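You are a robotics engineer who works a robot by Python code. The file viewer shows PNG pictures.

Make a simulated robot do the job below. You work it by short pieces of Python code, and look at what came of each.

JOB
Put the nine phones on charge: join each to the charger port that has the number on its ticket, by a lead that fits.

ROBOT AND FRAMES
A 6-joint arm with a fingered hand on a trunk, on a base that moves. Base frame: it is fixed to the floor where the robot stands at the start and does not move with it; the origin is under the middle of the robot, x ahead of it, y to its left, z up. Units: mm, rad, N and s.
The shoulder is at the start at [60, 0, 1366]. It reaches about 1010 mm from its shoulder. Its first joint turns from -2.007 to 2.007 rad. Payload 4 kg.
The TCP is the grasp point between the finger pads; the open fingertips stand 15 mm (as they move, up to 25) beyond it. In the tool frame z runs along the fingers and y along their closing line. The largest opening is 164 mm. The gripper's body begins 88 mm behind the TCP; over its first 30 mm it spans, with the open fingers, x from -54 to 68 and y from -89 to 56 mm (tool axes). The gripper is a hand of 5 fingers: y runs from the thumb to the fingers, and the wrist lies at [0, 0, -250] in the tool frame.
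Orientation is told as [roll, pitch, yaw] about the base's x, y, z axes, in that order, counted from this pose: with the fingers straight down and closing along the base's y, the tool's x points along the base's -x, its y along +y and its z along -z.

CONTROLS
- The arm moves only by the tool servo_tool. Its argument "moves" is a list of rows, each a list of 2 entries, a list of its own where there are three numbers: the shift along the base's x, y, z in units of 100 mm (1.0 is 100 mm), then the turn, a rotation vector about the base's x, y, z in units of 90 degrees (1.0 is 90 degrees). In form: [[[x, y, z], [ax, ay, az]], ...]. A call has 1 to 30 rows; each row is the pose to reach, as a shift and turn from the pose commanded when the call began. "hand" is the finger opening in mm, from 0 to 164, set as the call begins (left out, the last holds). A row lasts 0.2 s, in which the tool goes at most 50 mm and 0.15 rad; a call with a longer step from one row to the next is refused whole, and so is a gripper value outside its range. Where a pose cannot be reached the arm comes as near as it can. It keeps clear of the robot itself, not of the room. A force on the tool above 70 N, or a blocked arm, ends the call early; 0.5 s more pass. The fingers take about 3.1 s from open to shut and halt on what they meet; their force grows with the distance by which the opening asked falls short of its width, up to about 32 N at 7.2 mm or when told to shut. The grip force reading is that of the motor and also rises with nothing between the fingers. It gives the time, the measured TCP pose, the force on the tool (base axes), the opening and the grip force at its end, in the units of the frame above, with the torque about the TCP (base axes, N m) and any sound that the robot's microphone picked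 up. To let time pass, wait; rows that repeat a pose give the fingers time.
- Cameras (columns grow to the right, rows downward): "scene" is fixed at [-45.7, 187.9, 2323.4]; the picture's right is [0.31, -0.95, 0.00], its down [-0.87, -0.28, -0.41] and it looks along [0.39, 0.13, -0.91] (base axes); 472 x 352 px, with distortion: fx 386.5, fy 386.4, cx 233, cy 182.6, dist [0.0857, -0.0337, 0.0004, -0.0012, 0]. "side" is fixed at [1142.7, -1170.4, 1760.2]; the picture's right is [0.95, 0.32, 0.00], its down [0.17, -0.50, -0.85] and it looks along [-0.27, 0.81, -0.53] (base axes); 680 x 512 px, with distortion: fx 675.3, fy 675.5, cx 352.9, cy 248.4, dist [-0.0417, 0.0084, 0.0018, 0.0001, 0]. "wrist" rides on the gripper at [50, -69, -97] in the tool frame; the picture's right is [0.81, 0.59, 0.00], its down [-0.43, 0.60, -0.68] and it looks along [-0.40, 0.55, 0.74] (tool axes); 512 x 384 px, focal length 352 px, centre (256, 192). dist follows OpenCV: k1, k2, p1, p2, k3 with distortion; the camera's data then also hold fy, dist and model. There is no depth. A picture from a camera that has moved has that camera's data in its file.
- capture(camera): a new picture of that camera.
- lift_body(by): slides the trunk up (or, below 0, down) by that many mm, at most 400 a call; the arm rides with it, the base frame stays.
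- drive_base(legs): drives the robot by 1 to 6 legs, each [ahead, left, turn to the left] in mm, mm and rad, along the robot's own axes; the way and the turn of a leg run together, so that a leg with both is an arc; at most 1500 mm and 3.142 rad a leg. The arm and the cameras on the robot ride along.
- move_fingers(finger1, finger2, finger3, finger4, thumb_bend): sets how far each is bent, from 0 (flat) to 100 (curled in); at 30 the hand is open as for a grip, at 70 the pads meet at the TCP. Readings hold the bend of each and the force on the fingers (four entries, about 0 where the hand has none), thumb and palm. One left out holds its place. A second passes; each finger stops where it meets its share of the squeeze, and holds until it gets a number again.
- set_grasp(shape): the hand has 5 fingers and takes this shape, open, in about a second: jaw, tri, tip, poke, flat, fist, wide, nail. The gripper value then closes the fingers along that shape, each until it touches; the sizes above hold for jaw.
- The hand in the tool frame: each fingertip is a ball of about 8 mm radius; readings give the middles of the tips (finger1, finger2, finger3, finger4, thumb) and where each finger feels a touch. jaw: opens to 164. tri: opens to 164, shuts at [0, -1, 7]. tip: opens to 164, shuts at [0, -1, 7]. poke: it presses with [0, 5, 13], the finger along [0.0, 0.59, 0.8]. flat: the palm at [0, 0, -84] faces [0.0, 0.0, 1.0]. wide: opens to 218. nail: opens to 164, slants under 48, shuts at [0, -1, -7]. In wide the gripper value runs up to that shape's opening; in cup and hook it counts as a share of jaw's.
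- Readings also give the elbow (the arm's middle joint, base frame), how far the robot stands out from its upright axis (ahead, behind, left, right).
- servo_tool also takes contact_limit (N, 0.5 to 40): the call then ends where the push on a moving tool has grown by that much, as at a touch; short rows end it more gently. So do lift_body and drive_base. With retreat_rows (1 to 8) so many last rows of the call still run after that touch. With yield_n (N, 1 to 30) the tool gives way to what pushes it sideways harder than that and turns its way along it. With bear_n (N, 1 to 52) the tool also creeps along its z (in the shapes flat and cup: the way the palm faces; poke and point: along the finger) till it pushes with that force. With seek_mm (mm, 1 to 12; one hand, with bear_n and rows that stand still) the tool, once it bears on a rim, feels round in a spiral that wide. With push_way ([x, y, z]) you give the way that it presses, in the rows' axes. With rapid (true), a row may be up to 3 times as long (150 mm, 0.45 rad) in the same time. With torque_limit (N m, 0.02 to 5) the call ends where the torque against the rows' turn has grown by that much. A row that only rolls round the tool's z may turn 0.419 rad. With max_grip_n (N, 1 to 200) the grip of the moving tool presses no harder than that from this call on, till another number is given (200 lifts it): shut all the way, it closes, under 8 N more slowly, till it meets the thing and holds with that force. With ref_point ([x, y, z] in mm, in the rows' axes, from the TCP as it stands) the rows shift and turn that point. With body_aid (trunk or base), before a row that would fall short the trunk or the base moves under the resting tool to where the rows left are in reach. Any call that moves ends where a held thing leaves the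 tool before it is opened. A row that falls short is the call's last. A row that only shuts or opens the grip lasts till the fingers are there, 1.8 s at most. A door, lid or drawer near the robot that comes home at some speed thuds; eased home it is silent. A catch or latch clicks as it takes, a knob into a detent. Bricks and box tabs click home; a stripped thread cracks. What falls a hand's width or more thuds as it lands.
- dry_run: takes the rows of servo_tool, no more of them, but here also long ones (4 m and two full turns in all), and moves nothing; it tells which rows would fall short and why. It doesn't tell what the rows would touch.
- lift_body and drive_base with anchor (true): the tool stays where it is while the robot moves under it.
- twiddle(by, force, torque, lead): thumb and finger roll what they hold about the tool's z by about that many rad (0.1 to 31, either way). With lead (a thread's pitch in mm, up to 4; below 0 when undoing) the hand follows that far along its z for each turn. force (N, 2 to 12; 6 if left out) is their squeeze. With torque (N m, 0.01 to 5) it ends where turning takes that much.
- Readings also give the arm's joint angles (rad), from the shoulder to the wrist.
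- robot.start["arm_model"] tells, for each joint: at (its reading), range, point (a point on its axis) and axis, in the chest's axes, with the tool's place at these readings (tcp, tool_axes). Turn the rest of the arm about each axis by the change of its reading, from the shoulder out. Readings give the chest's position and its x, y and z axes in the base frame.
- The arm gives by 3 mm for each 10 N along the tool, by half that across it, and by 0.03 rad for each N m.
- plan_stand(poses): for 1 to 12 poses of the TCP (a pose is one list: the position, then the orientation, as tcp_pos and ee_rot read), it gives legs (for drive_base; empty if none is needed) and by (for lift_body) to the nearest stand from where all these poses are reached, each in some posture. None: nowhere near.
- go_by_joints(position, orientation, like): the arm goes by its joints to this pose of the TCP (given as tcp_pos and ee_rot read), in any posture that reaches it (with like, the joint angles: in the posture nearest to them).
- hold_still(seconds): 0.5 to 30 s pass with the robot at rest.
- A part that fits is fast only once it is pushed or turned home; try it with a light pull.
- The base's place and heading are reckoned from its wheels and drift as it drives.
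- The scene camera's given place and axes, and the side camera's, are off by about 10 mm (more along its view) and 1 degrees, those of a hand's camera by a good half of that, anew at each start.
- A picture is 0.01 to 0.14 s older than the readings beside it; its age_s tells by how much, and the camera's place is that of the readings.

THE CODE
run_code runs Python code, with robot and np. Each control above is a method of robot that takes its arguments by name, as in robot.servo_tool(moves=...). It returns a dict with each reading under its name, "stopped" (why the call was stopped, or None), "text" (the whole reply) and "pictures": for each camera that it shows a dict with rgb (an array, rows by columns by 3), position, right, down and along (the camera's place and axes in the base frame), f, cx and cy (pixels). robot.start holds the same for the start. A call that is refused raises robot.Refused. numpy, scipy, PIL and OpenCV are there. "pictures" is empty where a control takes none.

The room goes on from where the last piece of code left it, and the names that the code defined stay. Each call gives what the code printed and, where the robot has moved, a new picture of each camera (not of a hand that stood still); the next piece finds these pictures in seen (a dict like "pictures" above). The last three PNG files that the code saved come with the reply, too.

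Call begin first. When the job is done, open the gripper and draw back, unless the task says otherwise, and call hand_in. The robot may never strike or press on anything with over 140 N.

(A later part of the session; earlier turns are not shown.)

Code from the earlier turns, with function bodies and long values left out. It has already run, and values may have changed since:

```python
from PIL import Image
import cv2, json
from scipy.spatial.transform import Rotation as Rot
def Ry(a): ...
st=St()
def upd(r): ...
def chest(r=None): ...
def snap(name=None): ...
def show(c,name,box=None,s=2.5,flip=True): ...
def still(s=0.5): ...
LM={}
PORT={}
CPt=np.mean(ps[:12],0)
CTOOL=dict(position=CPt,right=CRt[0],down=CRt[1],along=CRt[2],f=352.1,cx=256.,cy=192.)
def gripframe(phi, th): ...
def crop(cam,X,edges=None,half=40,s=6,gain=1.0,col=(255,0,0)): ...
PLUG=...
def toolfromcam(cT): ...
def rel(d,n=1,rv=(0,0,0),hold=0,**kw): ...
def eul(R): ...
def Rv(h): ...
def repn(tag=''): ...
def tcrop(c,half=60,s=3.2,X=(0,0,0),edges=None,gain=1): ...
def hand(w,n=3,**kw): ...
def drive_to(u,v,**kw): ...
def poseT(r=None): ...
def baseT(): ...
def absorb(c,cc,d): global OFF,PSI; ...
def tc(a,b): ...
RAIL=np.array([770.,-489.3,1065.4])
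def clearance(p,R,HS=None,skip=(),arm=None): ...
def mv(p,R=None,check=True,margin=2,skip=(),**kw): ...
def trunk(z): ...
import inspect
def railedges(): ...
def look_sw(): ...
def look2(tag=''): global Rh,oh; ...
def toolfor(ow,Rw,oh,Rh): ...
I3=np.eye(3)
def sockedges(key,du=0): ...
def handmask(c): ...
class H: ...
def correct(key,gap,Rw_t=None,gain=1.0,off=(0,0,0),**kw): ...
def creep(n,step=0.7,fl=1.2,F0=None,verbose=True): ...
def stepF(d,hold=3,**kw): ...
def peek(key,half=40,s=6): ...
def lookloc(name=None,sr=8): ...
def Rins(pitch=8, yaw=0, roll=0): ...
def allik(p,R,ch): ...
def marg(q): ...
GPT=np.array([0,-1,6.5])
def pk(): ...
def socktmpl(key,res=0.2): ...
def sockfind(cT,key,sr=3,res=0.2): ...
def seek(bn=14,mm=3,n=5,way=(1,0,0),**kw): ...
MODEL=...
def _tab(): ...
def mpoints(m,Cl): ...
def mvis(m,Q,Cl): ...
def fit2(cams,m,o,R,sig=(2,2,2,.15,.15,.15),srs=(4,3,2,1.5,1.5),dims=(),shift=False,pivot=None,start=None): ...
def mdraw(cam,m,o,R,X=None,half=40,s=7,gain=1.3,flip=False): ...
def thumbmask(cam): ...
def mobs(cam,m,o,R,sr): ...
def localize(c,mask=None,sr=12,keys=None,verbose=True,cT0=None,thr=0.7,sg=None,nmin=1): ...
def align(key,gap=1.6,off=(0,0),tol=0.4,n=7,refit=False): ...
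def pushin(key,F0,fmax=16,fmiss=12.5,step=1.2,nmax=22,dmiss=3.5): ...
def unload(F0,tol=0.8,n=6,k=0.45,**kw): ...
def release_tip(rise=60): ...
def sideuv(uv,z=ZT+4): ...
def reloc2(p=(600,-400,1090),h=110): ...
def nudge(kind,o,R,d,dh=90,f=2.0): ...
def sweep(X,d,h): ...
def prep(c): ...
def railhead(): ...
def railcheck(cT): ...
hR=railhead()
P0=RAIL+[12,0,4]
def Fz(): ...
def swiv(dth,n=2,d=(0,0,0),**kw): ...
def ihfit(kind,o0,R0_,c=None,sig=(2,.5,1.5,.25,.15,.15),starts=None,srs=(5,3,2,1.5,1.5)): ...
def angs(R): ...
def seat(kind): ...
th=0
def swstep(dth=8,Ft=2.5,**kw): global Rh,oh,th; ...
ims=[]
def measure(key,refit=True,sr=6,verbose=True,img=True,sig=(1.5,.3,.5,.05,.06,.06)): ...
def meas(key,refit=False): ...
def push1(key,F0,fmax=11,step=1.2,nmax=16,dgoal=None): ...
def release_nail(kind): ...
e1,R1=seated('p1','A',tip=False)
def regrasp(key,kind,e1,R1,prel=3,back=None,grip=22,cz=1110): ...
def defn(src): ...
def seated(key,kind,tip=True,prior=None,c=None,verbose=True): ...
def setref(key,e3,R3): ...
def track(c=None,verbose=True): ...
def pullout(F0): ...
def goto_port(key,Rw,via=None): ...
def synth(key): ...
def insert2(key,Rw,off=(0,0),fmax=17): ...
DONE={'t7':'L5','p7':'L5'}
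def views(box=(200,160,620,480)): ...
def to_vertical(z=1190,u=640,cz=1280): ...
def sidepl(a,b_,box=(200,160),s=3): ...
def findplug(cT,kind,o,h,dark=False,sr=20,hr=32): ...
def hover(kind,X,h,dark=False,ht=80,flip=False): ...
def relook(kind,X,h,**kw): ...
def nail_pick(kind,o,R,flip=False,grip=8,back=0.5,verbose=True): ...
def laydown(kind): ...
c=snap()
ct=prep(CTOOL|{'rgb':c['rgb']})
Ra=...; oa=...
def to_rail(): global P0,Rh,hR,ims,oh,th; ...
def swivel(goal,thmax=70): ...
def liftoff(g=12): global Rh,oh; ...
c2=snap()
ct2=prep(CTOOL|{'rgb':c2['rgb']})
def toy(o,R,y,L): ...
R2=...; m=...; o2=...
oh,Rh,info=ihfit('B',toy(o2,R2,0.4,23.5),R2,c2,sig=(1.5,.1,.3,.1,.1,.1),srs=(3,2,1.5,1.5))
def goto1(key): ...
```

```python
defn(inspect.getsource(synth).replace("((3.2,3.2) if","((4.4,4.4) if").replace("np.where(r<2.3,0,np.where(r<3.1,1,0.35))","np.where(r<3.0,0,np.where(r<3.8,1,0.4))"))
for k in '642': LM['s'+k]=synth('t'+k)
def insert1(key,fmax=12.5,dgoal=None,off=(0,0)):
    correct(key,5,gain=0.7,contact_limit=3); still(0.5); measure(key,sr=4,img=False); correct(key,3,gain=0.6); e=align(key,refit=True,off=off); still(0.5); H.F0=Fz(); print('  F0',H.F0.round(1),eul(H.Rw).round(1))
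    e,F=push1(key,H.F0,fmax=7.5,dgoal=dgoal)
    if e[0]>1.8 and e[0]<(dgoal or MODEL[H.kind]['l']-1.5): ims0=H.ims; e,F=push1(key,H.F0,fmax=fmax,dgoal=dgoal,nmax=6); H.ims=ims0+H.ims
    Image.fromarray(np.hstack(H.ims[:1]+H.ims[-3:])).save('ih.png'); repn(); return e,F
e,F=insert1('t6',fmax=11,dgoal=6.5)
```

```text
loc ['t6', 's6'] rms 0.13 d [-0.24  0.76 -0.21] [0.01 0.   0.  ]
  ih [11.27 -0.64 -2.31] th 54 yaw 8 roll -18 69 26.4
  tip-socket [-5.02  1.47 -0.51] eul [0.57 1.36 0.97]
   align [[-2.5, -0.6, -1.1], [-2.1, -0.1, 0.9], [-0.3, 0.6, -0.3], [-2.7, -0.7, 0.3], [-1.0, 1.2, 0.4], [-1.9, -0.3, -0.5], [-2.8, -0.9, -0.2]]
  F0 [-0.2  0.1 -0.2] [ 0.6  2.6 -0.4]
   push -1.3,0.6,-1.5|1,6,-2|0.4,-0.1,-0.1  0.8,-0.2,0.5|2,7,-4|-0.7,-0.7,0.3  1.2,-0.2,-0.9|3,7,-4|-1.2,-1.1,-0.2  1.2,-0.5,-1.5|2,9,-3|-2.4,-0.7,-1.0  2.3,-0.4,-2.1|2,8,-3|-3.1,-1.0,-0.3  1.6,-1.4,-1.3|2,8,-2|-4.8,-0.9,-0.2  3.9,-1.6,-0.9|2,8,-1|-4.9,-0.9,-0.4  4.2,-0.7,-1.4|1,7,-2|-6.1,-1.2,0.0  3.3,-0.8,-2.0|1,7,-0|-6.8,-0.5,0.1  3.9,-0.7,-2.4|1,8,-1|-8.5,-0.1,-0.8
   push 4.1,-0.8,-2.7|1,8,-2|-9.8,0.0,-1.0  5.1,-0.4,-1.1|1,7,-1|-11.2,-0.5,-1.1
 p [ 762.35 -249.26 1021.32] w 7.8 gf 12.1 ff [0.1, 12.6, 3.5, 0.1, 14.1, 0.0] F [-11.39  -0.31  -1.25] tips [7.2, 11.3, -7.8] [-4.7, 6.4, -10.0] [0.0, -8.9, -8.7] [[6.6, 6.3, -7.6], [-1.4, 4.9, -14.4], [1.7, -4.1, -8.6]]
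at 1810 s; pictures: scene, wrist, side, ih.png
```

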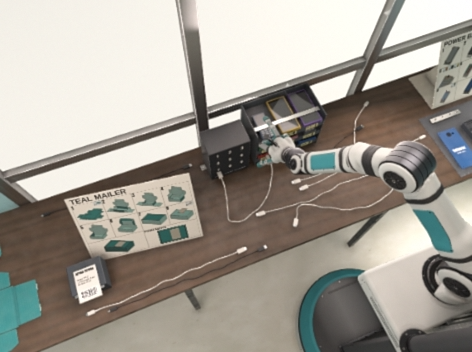

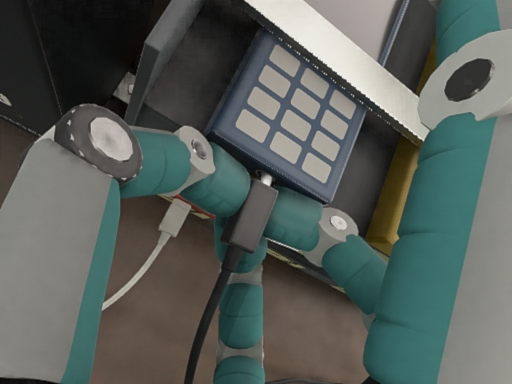

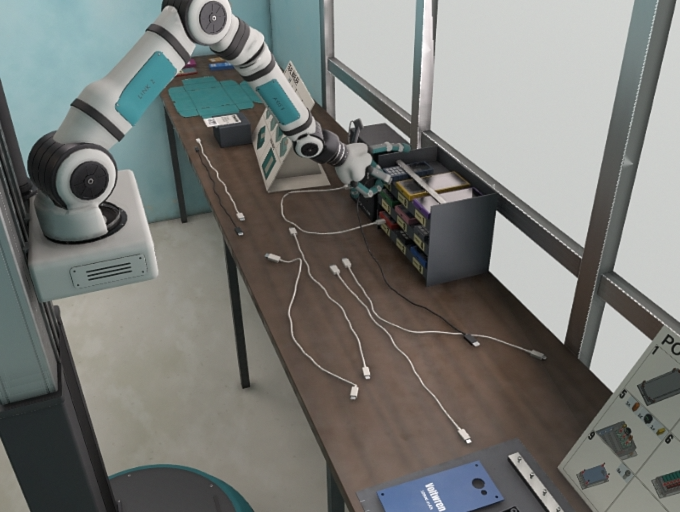

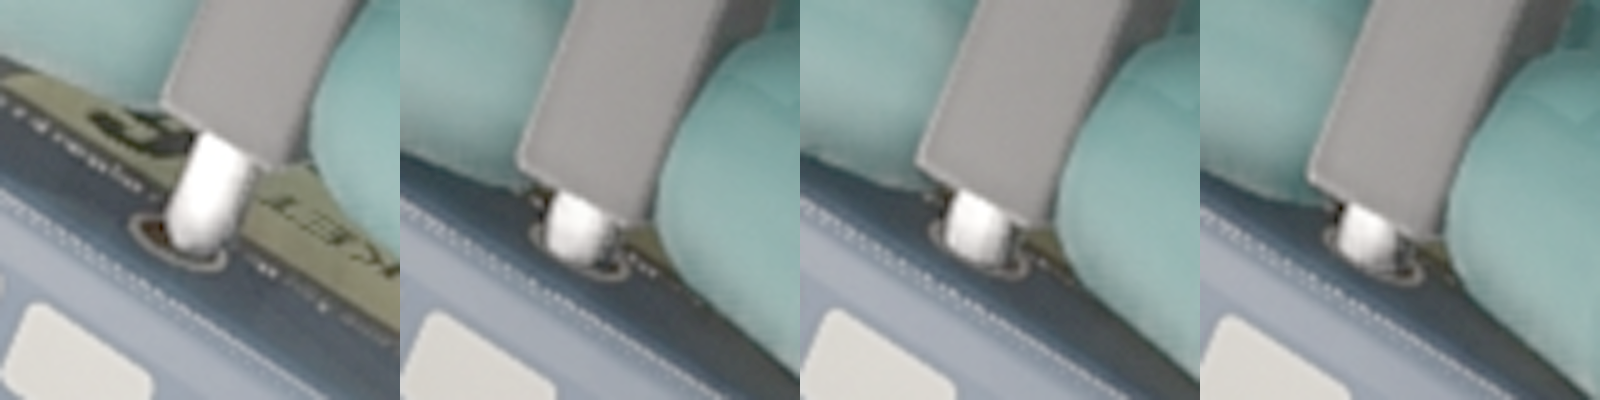

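```python
e,F=push1('t6',H.F0,fmax=14.5,dgoal=7.2,nmax=4)
def finish1(key):
    global e1,R1
    unload(H.F0,tol=1.0); rel([-1.5,0,0],1,hold=3); f=(Fz()-H.F0)[0]
    if f<1.2: rel([-1.2,0,0],1,hold=3); f=(Fz()-H.F0)[0]
    print('  pull test',round(f,1))
    if f<1.2: raise RuntimeError('not held')
    unload(H.F0,tol=0.8); release_nail(H.kind); e1,R1=seated(key,H.kind,tip=False)
finish1('t6'); Image.fromarray(np.hstack([H.sim,crop(H.cT,PORT['t6']-[12,0,0],None,45,6,2.2)])).save('ih.png')
```

```text
push 7.8,-1.5,-1.4|1,7,-1|-10.2,0.1,-0.6
  pull test 2.6
  seated t6 [-3.48  0.6   3.45] [0.4 6.2 0.5] 81 0.42 47.2
at 1824 s; pictures: scene, wrist, side, ih.png
```

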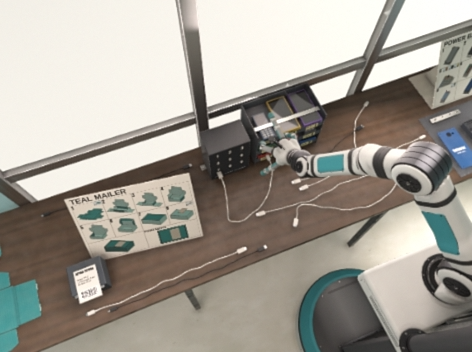

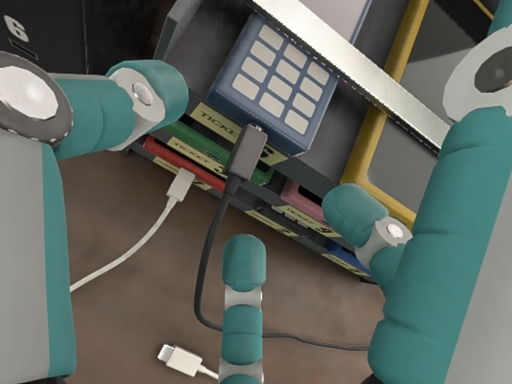

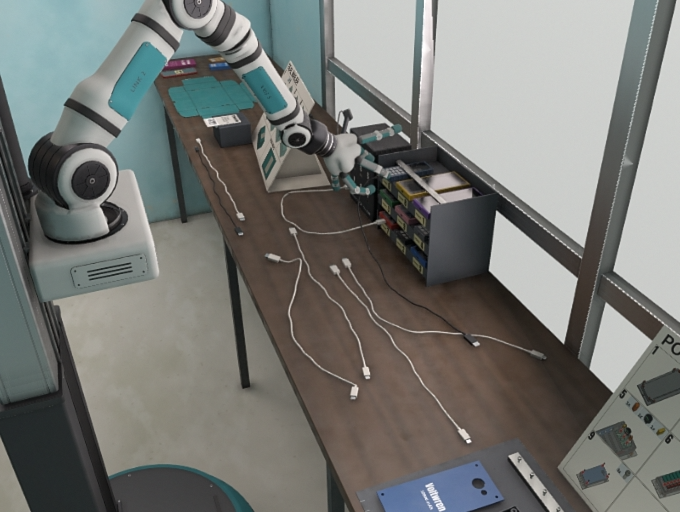

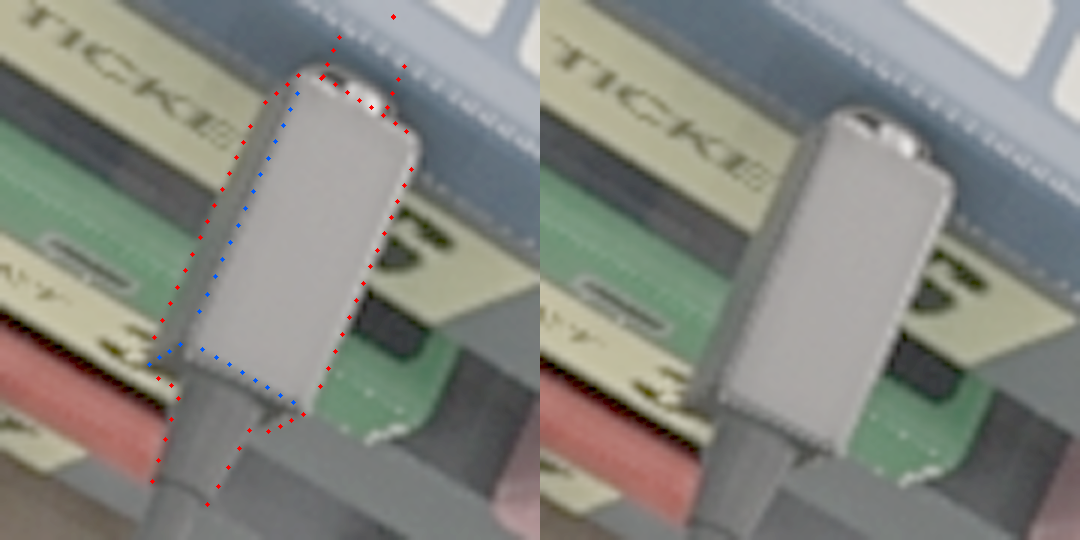

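```python
vB=[H.cT]
def approach_fix(key,kind,e1,R1,prel=3,cz=1110):
    m=MODEL[kind]; back=m['L']-9; o1=PORT[key]+e1; G=o1-back*R1[:,0]; a=eul(R1); Rg=Rins(a[1]+prel,a[2]*0.5); pg=G-Rg@GPT
    p,R=poseT(); mv([min(p[0],700),p[1],1115],R); upd(robot.set_grasp(shape='tip')); hand(52,3,max_grip_n=200)
    if key=='t1' and baseT()[1]>-620: drive_to(12,-660,anchor=True); print('  base',baseT(),st.r['stopped'] or '')
    mv([690,min(pg[1],-75),1130],R); mv([690,min(pg[1],-75),1125],Rins(22,0,-25)); trunk(cz); mv(pg+[-12,0,75],Rins(max(12,a[1]+prel))); still(0.6)
    c=snap(); cc,d=localize(c,mask=handmask(c),sr=12,verbose=False); H.v=[]
    if cc is not None: absorb(c,cc,d); H.d=np.r_[0,0,d[2]/2,0,0,0]; H.v.append(prep(cc))
    else: H.d=np.zeros(6); print('no fix')
    mv(pg-H.d[:3]+[-3,0,26],Rg,contact_limit=3); still(0.5)
    if st.r['stopped']: raise RuntimeError(st.r['stopped'])
    H.e2,H.R2=seated(key,kind,tip=False); H.v.append(H.cT); print('  q',st.r['joint angles'])
approach_fix('t6','B',np.array([-2.3,0,0.4]),Ry(np.radians(4)),prel=4); vB+=H.v
o1,R1,m,info=fit2(vB,MODEL['B']|{'nonose':1},PORT['t6']+[-2.3,0,0.4],Ry(np.radians(4)),sig=(1,.3,.3,.1,.1,.1),dims=('L','w','h','r1','r2'),shift=True,srs=(4,3,2,1.5,1.5),pivot=[0,0,0])
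print(o1-PORT['t6'],eul(R1),{k:round(float(v),2) for k,v in m.items()},info['n'],info['rms'],info['x'][-6:])
Image.fromarray(np.hstack([mdraw(c_,m,o1,R1,X=o1-R1[:,0]*14,half=45,s=6,gain=2.2) for c_ in info['cams']])).save('ih.png')
```

```text
seated t6 [-5.94 -2.37  3.96] [1.2 1.1 3.5] 81 0.45 46.3 
  q [-0.511, 0.527, 0.0, 1.974, 0.675, -0.892, 2.752]
[-2.11 -0.23  0.35] [ 0.57 -0.88  2.44] {'L': 23.83, 'w': 10.97, 'h': 8.55, 'r': 0.9, 'l': 9.5, 'mw': 5.3, 'mh': 5.3, 'mr': 2.6, 'rl': 9.0, 'r1': 3.29, 'r2': 2.1, 'nonose': 1.0} 184 0.42 [ 0.53 -1.04  0.41 -0.56  0.38 -0.19]
at 1839 s; pictures: scene, wrist, side, ih.png
```

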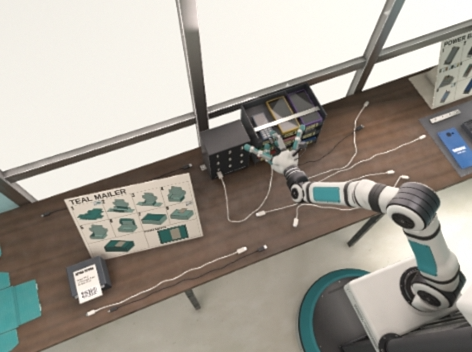

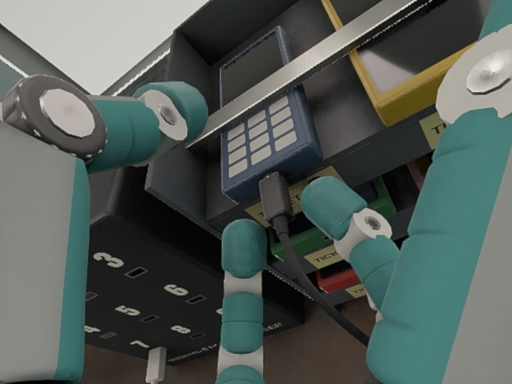

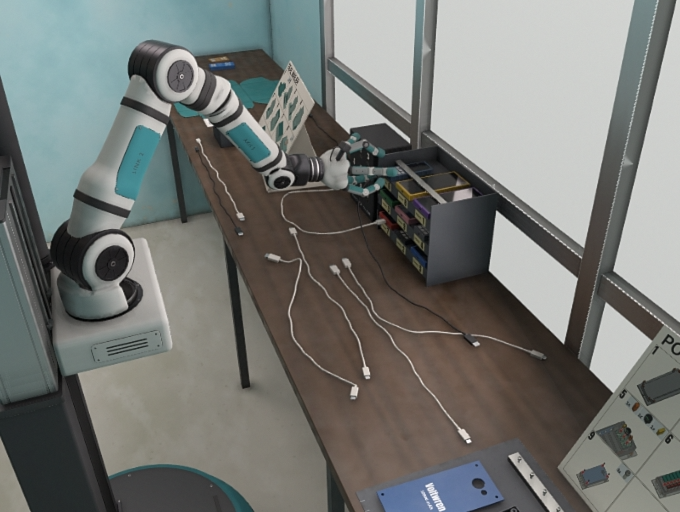

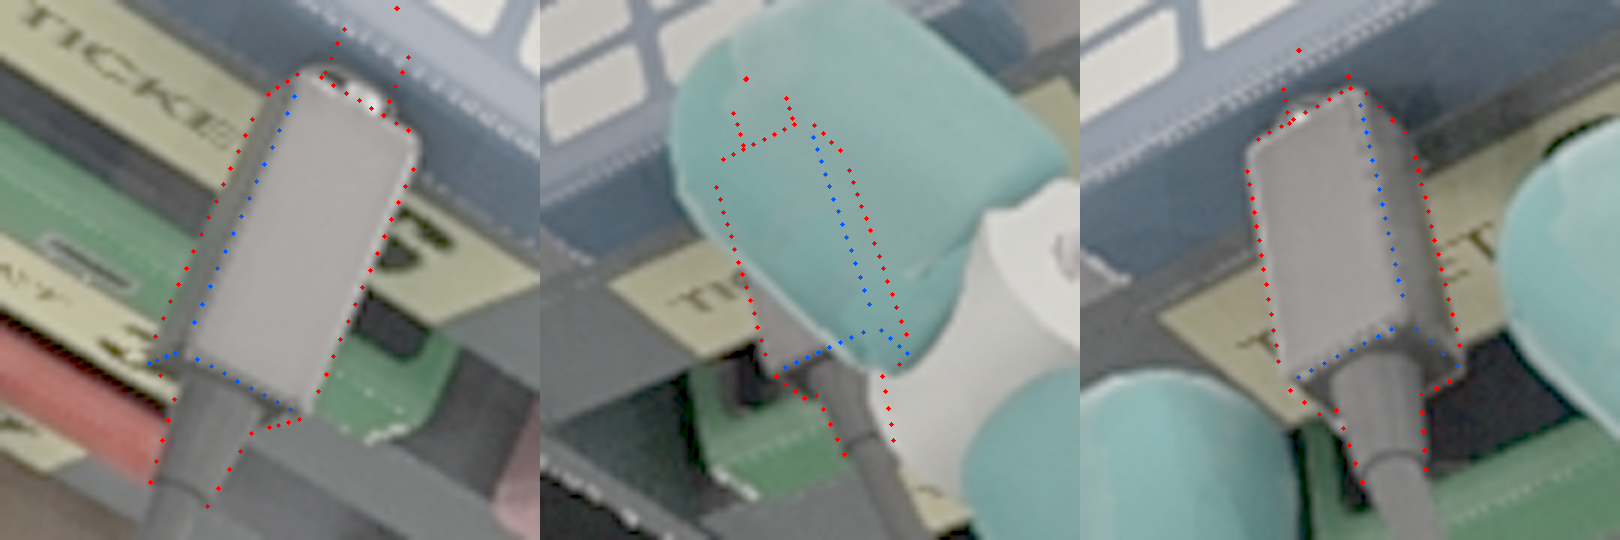

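```python
src=inspect.getsource(fit2)
src=src.replace("return np.concatenate([((pj(c,o+mpoints(mm,R.T@(c['position']-o))[0][i]@R.T)-uv)*nr).sum(1)*w/0.4 for","return np.concatenate([rob(((pj(c,o+mpoints(mm,R.T@(c['position']-o))[0][i]@R.T)-uv)*nr).sum(1)*w/0.4,sr) for")
src=src.replace("loss='cauchy' if sr<2.5 else 'soft_l1',","").replace("res=s.fun[:n]*0.4/np.maximum(w,1e-3)","res=np.concatenate([((pj(c,o+mpoints(mm,R.T@(c['position']-o))[0][i]@R.T)-uv)*nr).sum(1) for c,(i,uv,nr,w_) in zip(cc,ob)])")
def rob(r,sr): return np.sign(r)*np.sqrt(np.log1p(r*r) if sr<2.5 else 2*(np.sqrt(1+r*r)-1))*0.8
defn(src)
o1,R1,m,info=fit2([vB[0],vB[2]],MODEL['B']|{'nonose':1,'w':11,'h':9.3,'L':24},o1,R1,sig=(1,.3,.3,.1,.1,.1),dims=('L','w','h','r1','r2'),shift=True,srs=(3,2,1.5,1.5),pivot=[0,0,0])
print(o1-PORT['t6'],eul(R1),{k:round(float(v),2) for k,v in m.items()},info['n'],info['rms'],info['score'])
MODEL['B']|={k:round(float(m[k]),1) for k in('L','w','h','r1','r2')}
def grip_fix(key,kind,e2,R2,prel,grip=22):
    m=MODEL[kind]; back=m['L']-9; H.kind=kind; e2,R2=seated(key,kind,tip=False,prior=(e2,R2)); pt,Rt=toolfromcam(H.cT); im1=H.sim; a=eul(R2)
    Rg=Rins(a[1]+prel,a[2]*0.5); G=PORT[key]+e2-back*R2[:,0]; rv=Rot.from_matrix(Rg@Rt.T).as_rotvec()
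    rel(G-Rg@GPT-pt,4,rv=rv,hold=2,contact_limit=3); still(0.5); H.F0=Fz(); hand(round(m['h']+15),6)
    e2,R2=seated(key,kind,tip=True,prior=(e2,R2)); pt,Rt=toolfromcam(H.cT); d=G-Rt@GPT-pt; print('  grip err',d.round(1),'F',H.F0.round(1))
    if np.abs(d).max()>1: rel(d,1,hold=3)
    rel([0,0,0],1,hold=8,hand=0,max_grip_n=5); unload(H.F0,n=3); rel([0,0,0],1,hold=5,max_grip_n=grip); unload(H.F0,n=3); repn('  gripped')
    e3,R3=seated(key,kind,tip=True,prior=(e2,R2)); im2=H.sim
    if H.score<12: e3,R3=e2,R2; print('  weak fit')
    setref(key,e3,R3); print('  inhand',H.o.round(2),eul(H.R@Rins(0)).round(1)); H.im=np.hstack([im1,im2])
grip_fix('t6','B',o1-PORT['t6'],R1,prel=5); im=H.im; pullout(H.F0); track(); Image.fromarray(np.hstack([im,H.tim])).save('ih.png')
print([(x.round(2),marg(x)) for x in allik(*toolfor(PORT['t2'],I3,H.o,H.R),chest())])
```

```text
[-1.94 -0.26  0.32] [ 0.57 -0.94  2.48] {'L': 23.8, 'w': 10.96, 'h': 8.59, 'r': 0.9, 'l': 9.5, 'mw': 5.3, 'mh': 5.3, 'mr': 2.6, 'rl': 9.0, 'r1': 3.25, 'r2': 2.12, 'nonose': 1.0} 159 0.41 106.8
  seated t6 [-2.01 -0.39  0.29] [ 1.1 -1.4  2.2] 81 0.4 54.1 
  seated t6 [-2.42 -0.57  0.  ] [ 1.8 -3.   2.6] 56 0.5 30.2 
  grip err [1.5 1.2 1.9] F [-0.1 -0.1 -0.1]
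  gripped p [ 746.56 -251.58 1033.82] w 3.7 gf 21.9 ff [0.1, 16.5, 15.3, 0.0, 20.8, 0.0] F [ 0.02  0.53 -0.01] tips [5.8, 7.7, 7.4] [-5.8, 7.7, 6.4] [-0.8, -10.1, 6.9] [[3.6, 4.2, 6.7], [-5.0, 3.8, 7.1], [0.3, -6.1, 7.1]] 
  seated t6 [-1.72 -0.52  0.11] [1.8 0.2 0.8] 31 0.8 9.7 
  weak fit
  inhand [-0.72 -1.62 19.67] [ 6.8 -1.6 -0.1]
  pull [3.0, 5.8, 10.3, 10.9, 1.0, 0.4]
  track d [0.01 0.31 0.5 ] [-0.1 -1.9  1. ] 7.9 ref 6.1
[(array([-0.34,  0.86,  0.  ,  1.96, -2.72,  1.12, -0.13]), 0.14558707905884205)]
at 1858 s; pictures: scene, wrist, side, ih.png
```

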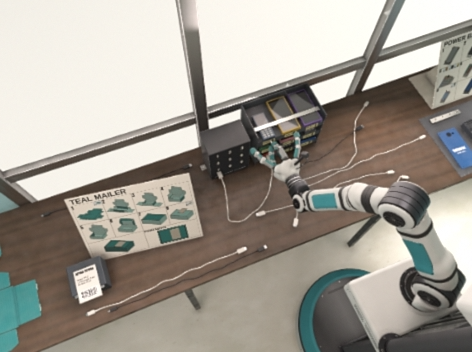

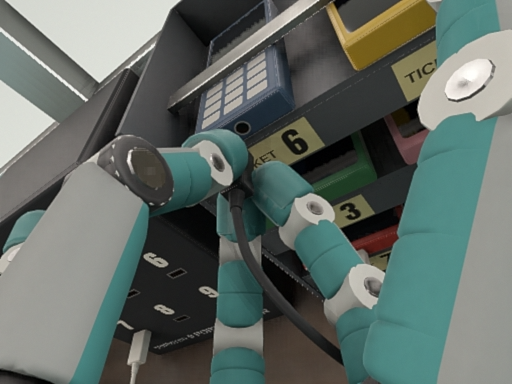

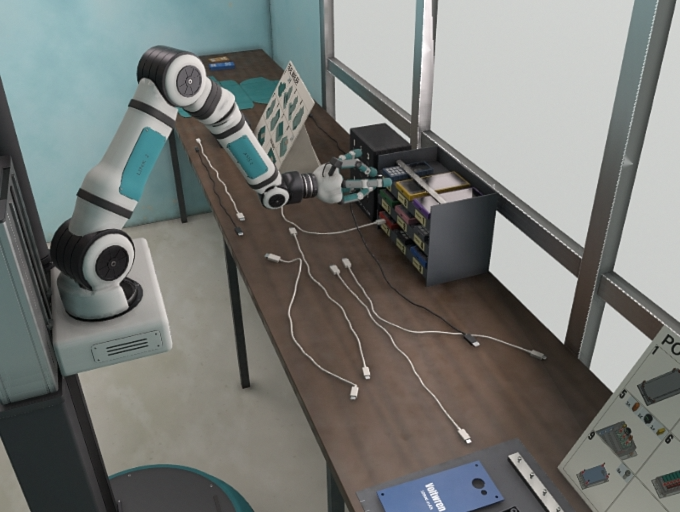

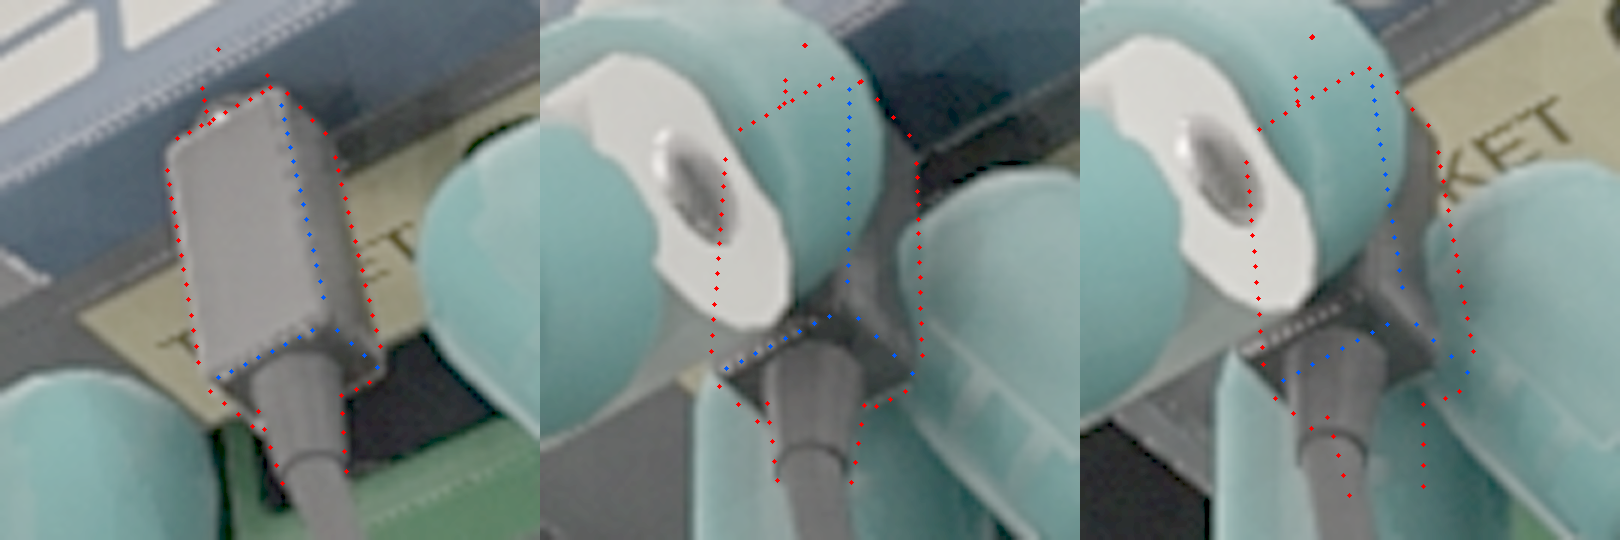

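```python
defn(inspect.getsource(grip_fix).replace("H.score<12","H.score<6"))
setref('t6',np.array([-1.72,-0.52,0.11]),Rot.from_euler('xyz',[1.8,0.2,0.8],degrees=True).as_matrix()); print(H.o,eul(H.R@Rins(0)),H.sc0); track(); im1=H.tim
rel([-25,0,0],2); drive_to(12,-640,anchor=True); print(baseT(),st.r['stopped']); still(0.5)
c=snap(); cc,d=localize(c,mask=handmask(c),sr=12); absorb(c,cc,d); H.d=np.r_[0,0,d[2]/2,0,0,0]
Rw=Ry(np.radians(2)); goto_port('t2',Rw); track(H.c); Image.fromarray(np.hstack([cv2.resize(im1,(600,600)),H.im[::-1,::-1]])).save('ih.png')
```

```text
[-0.76 -1.77 20.36] [3.62 0.24 0.02] 11.2
  track d [ 0.5   0.91 -0.47] [0.2 1.9 1.7] 17.6 ref 11.2
[  11.35 -638.71    0.11] None
  loc ['td6', 'td3', 'p6', 'p8', 'pd8'] rms 0.07 d [-1.5  -0.25  0.62] [-0.11 -0.    0.03]
  q [-0.627, 0.946, 0.0, 1.81, 0.709, -1.204, 2.897] F [-0.2 -0.4 -0.3]
  loc ['td9', 'tt3', 'tt9', 's9'] rms 0.25 d [ 1.55  0.52 -0.9 ] [-0.08  0.01 -0.05]
  tip-socket [-16.02  -2.1    6.  ] eul [0.25 2.03 0.01]
  track d [ 0.49  1.06 -0.8 ] [0.3 3.2 1.6] 14.0 ref 11.2
at 1876 s; pictures: scene, wrist, side, ih.png
```

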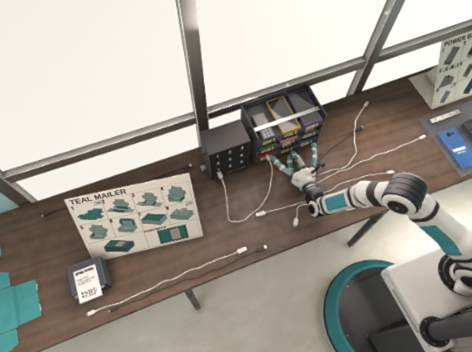

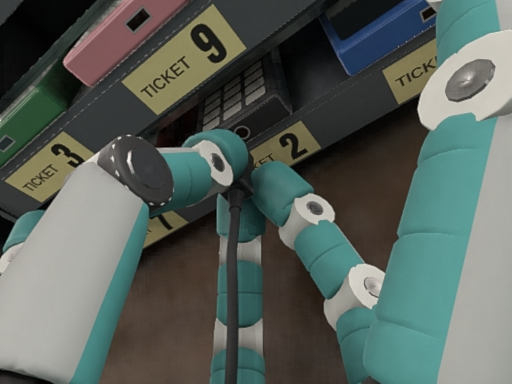

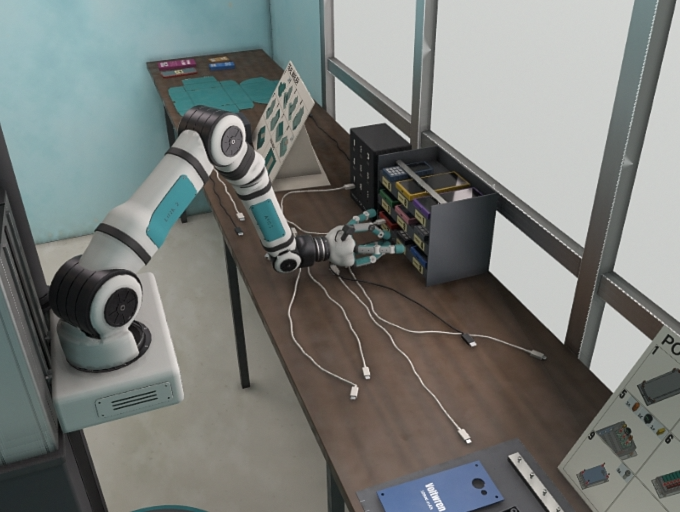

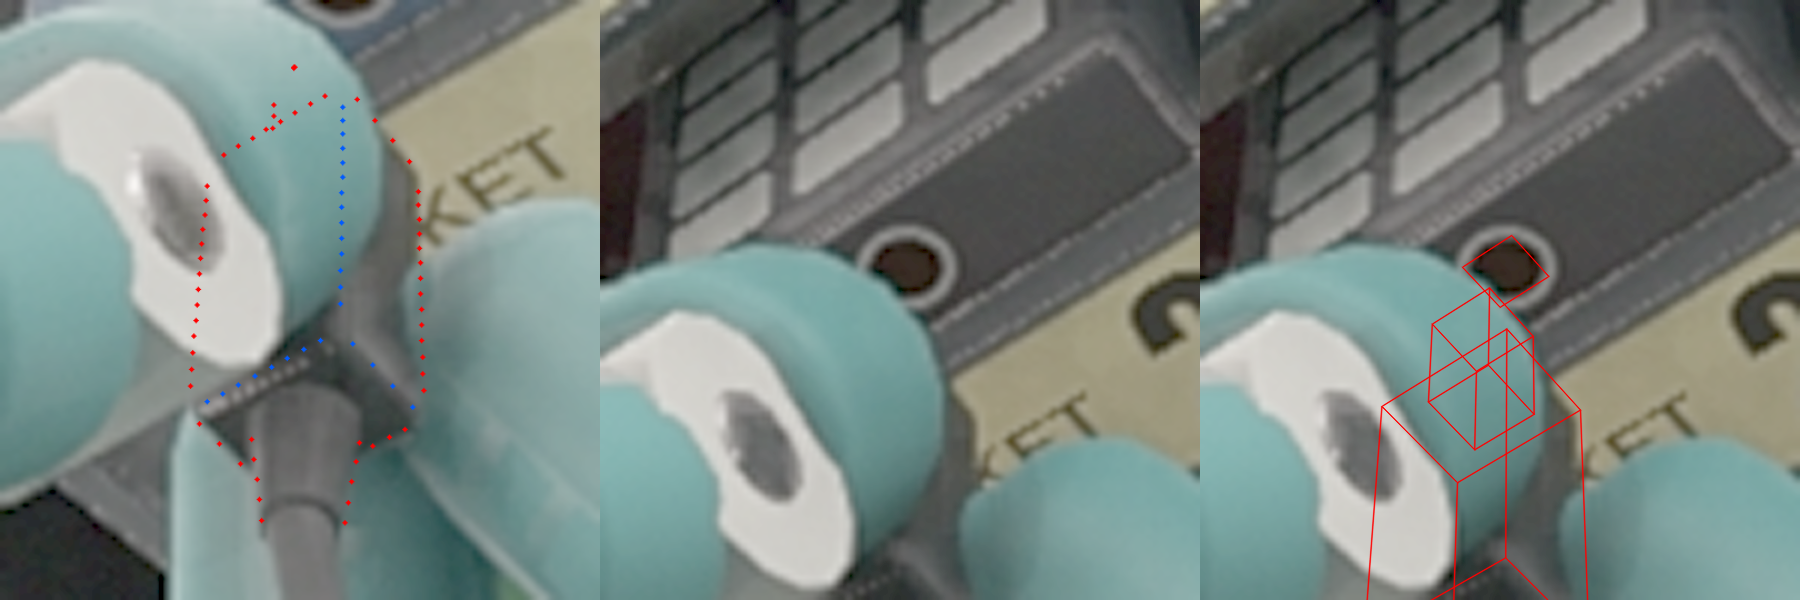

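```python
def blend(a=0.5):
    H.o=H.o0*(1-a)+H.o*a; H.R=Rot.from_rotvec(Rot.from_matrix(H.R@H.R0.T).as_rotvec()*a).as_matrix()@H.R0
def insert2(key,Rw,off=(0,0),fmax=17):
    meas(key); correct(key,6,Rw_t=Rw,contact_limit=4); still(0.5); meas(key); correct(key,3,Rw_t=Rw,gain=0.7); e=align(key,off=off,tol=0.5,n=5); still(0.5); H.F1=Fz(); print('  F1',H.F1.round(1),'eul',eul(H.Rw).round(1),'tool',eul(H.Rt@Rins(0).T).round(1))
    l=MODEL[H.kind]['l']; return pushin(key,H.F1,fmax=fmax,fmiss=14.5,dmiss=l*0.45,step=1.4)
blend(0.55); print(eul(H.R@Rins(0))); Rw=Ry(np.radians(2.5))
e,F=insert2('t2',Rw); repn(); print(unload(H.F1,tol=1.2)); e4,R4=seated('t2','B'); Image.fromarray(H.sim).save('ih.png')
```

```text
[ 1.9  -0.69  0.13]
   align [[-3.4, -0.0, -0.7], [-2.9, -0.3, 0.1], [-1.4, -0.3, 0.2]]
  F1 [-1.2 -0.1  2.3] eul [ 0.   3.1 -0.2] tool [-0.2  5.  -0.9]
   push -0.2,-0.6,0.4|-0.7,0.6,0.4  0.6,-0.6,0.4|-1.5,0.3,0.3  1.7,-0.4,0.2|-3.5,0.1,1.0  2.3,-0.9,0.3|-4.3,0.3,0.4  3.4,-0.8,0.2|-5.5,0.5,0.4  3.7,-0.8,0.1|-6.7,0.6,1.6  4.7,-0.4,0.5|-8.3,-0.6,-0.4  5.0,-0.4,0.4|-10.1,-0.6,-0.7  5.5,-0.7,0.4|-11.1,-0.2,-0.2  8.2,-0.7,0.5|-9.7,-0.8,-0.6  9.3,-1.0,0.4|-10.5,-0.4,-0.6  9.5,-0.9,0.2|-13.0,-1.3,-0.3  9.8,-1.0,0.1|-15.0,-1.1,0.2  10.0,-1.0,0.1|-16.5,-0.1,-0.1  10.3,-0.9,-0.1|-19.0,-1.6,0.5
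 p [ 749.49 -347.39  902.63] w 3.8 gf 22.1 ff [0.0, 20.6, 18.9, 0.0, 27.1, 3.2] F [-20.17  -1.78   2.83] tips [5.4, 7.9, 7.4] [-5.5, 7.9, 7.2] [0.7, -11.0, 5.9] [[3.4, 4.9, 6.9], [-4.3, 5.3, 6.8], [0.0, -4.9, 7.2]] 
[ 0.45 -0.3  -0.31]
  seated t2 [ 2.03 -0.12  0.02] [ 1.2 -3.3 -3.3] 34 0.54 14.1
at 1900 s; pictures: scene, wrist, side, ih.png
```

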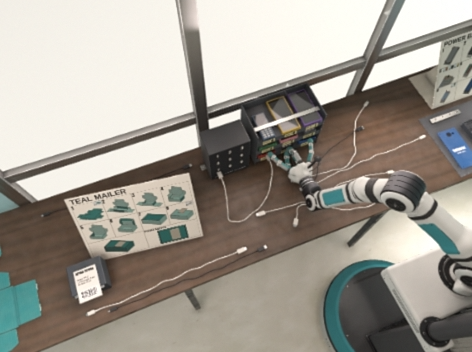

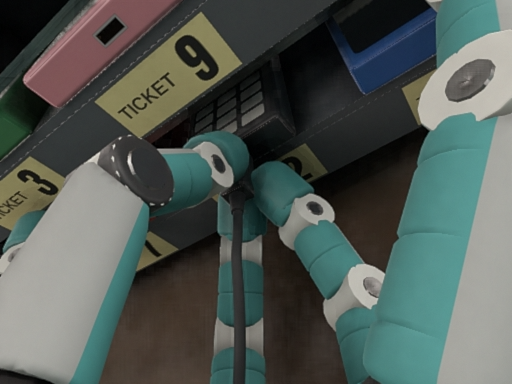

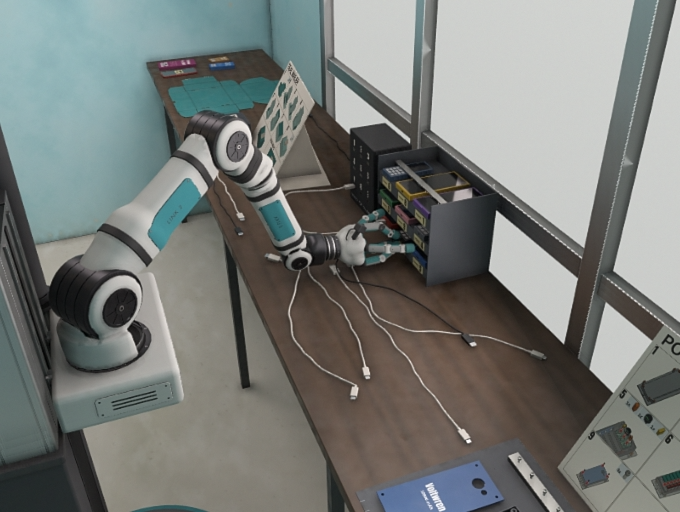

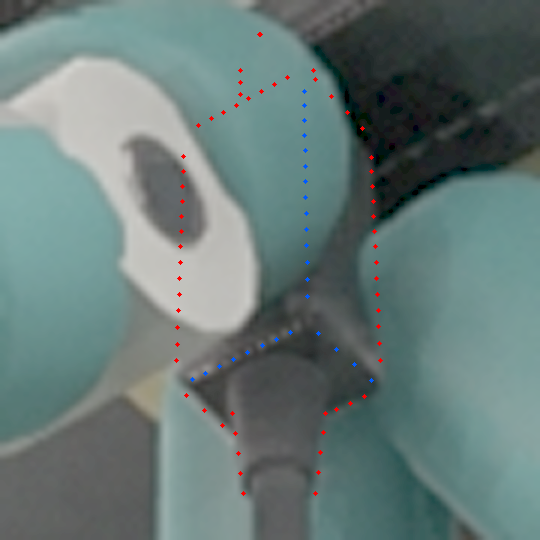

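```python
hand(22,6); release_tip(70); still(0.5); seated('t2','B',tip=False); DONE['t2']='L6'; im=H.sim
p,R=poseT(); mv([700,p[1],1080],R); to_vertical(); mv([560,-760,1200],Rv(20)); still(0.5); views((200,130,680,480)); Image.fromarray(im).save('ih.png')
```

```text
seated t2 [ 0.93 -0.05  0.03] [ 5.6 -0.6 -0.4] 56 0.38 31.0 
vertical [-0.002, 0.482, 0.0, 1.604, -0.002, 1.058, 1.576]
at 1926 s; pictures: scene, wrist, side, side.png, scene.png, ih.png
```

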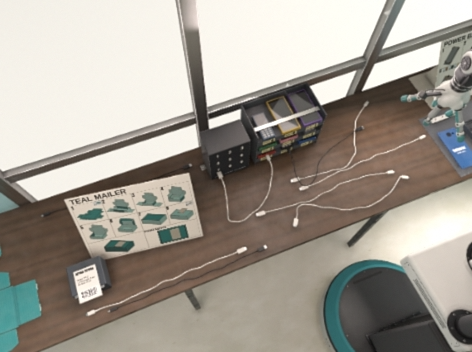

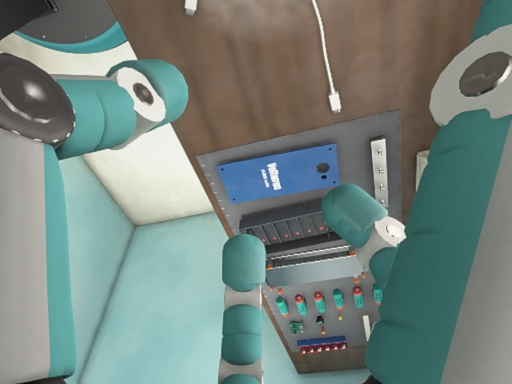

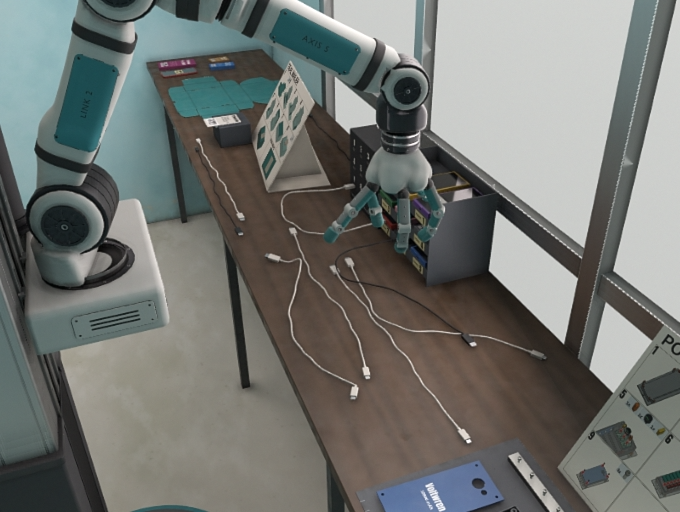

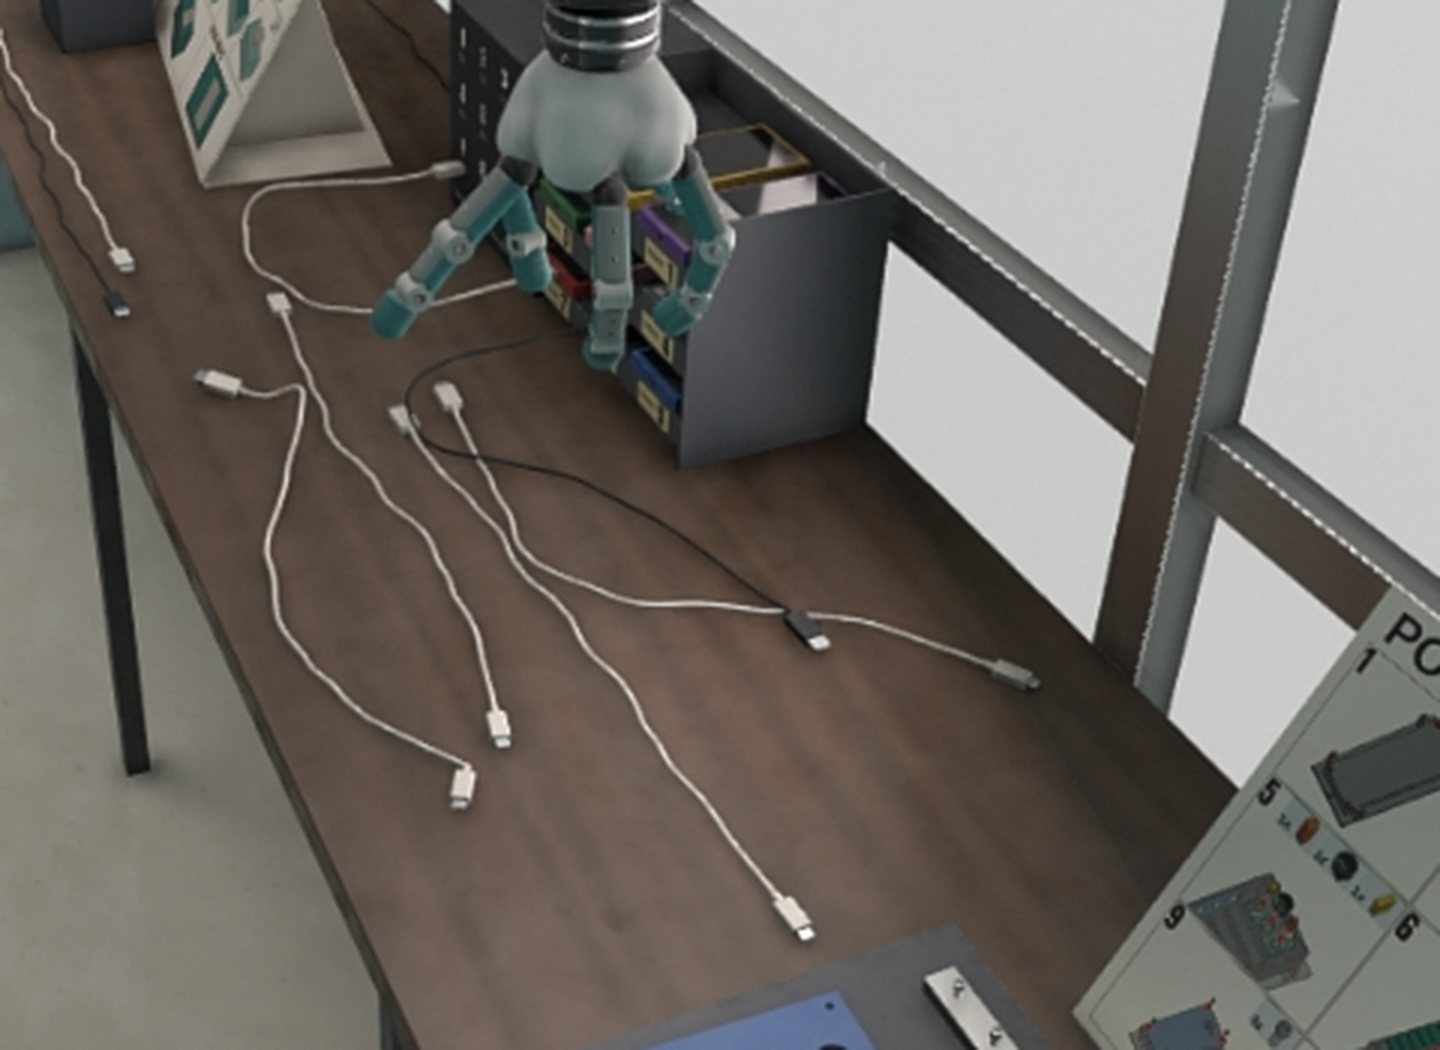

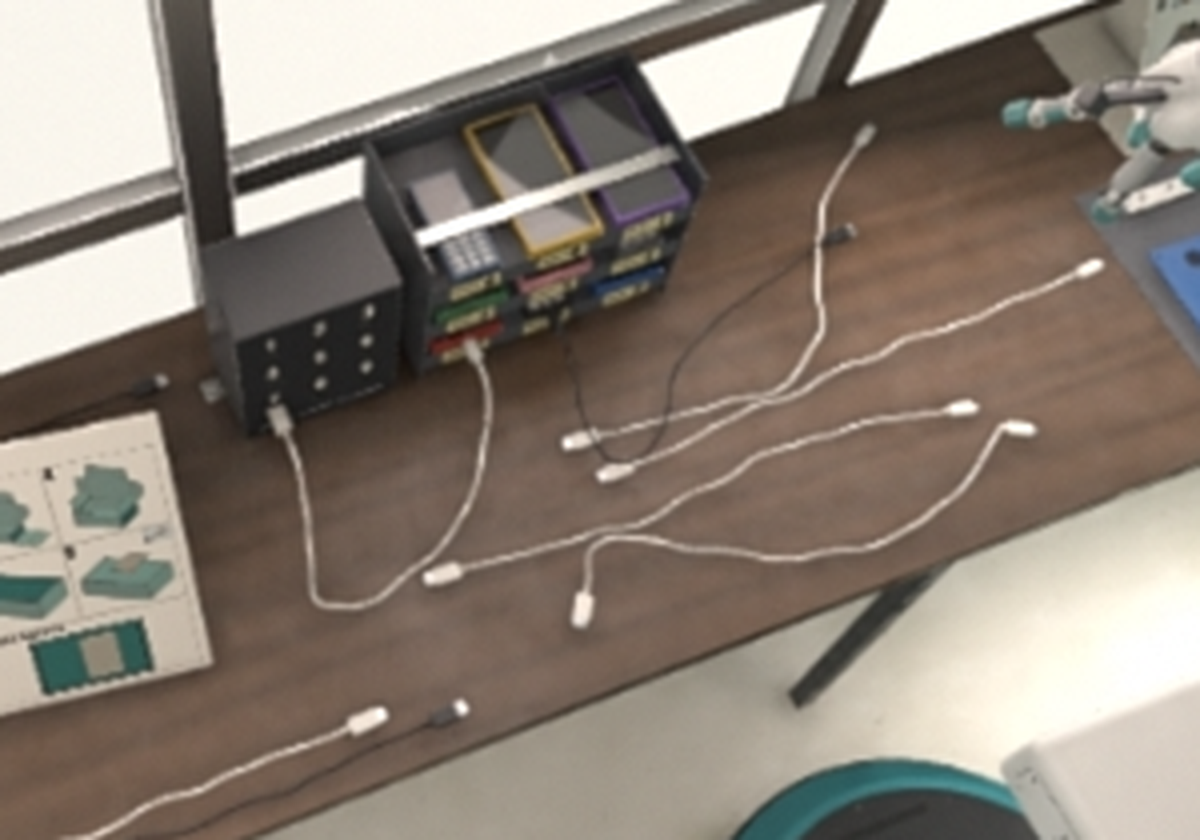

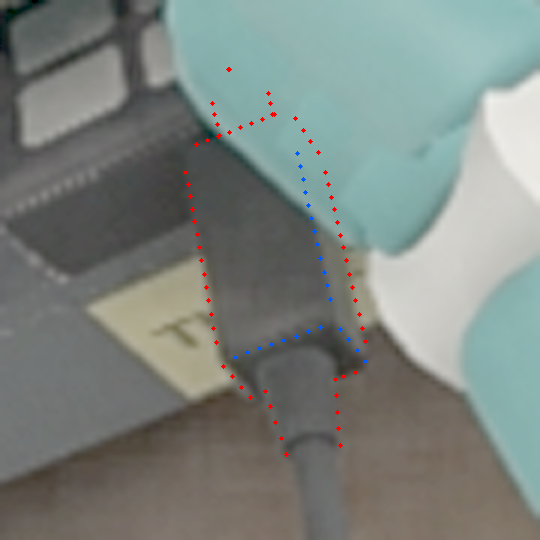

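```python
H.dark=False; X,h=sidepl((455,408),(440,385),box=(200,130)); print(X,h)
mv([600,-520,1130],Rv(80)); o,R=hover('A',X,h); show(H.cT,'a.png',s=2,flip=False); Image.fromarray(H.im).save('ih.png')
```

```text
[ 634.13 -333.19  855.3 ] 88.35875671929088
plug [ 640.8 -317.1  855. ] 85.0 83 0.59 46.6
at 1932 s; pictures: scene, wrist, side, a.png, ih.png
```

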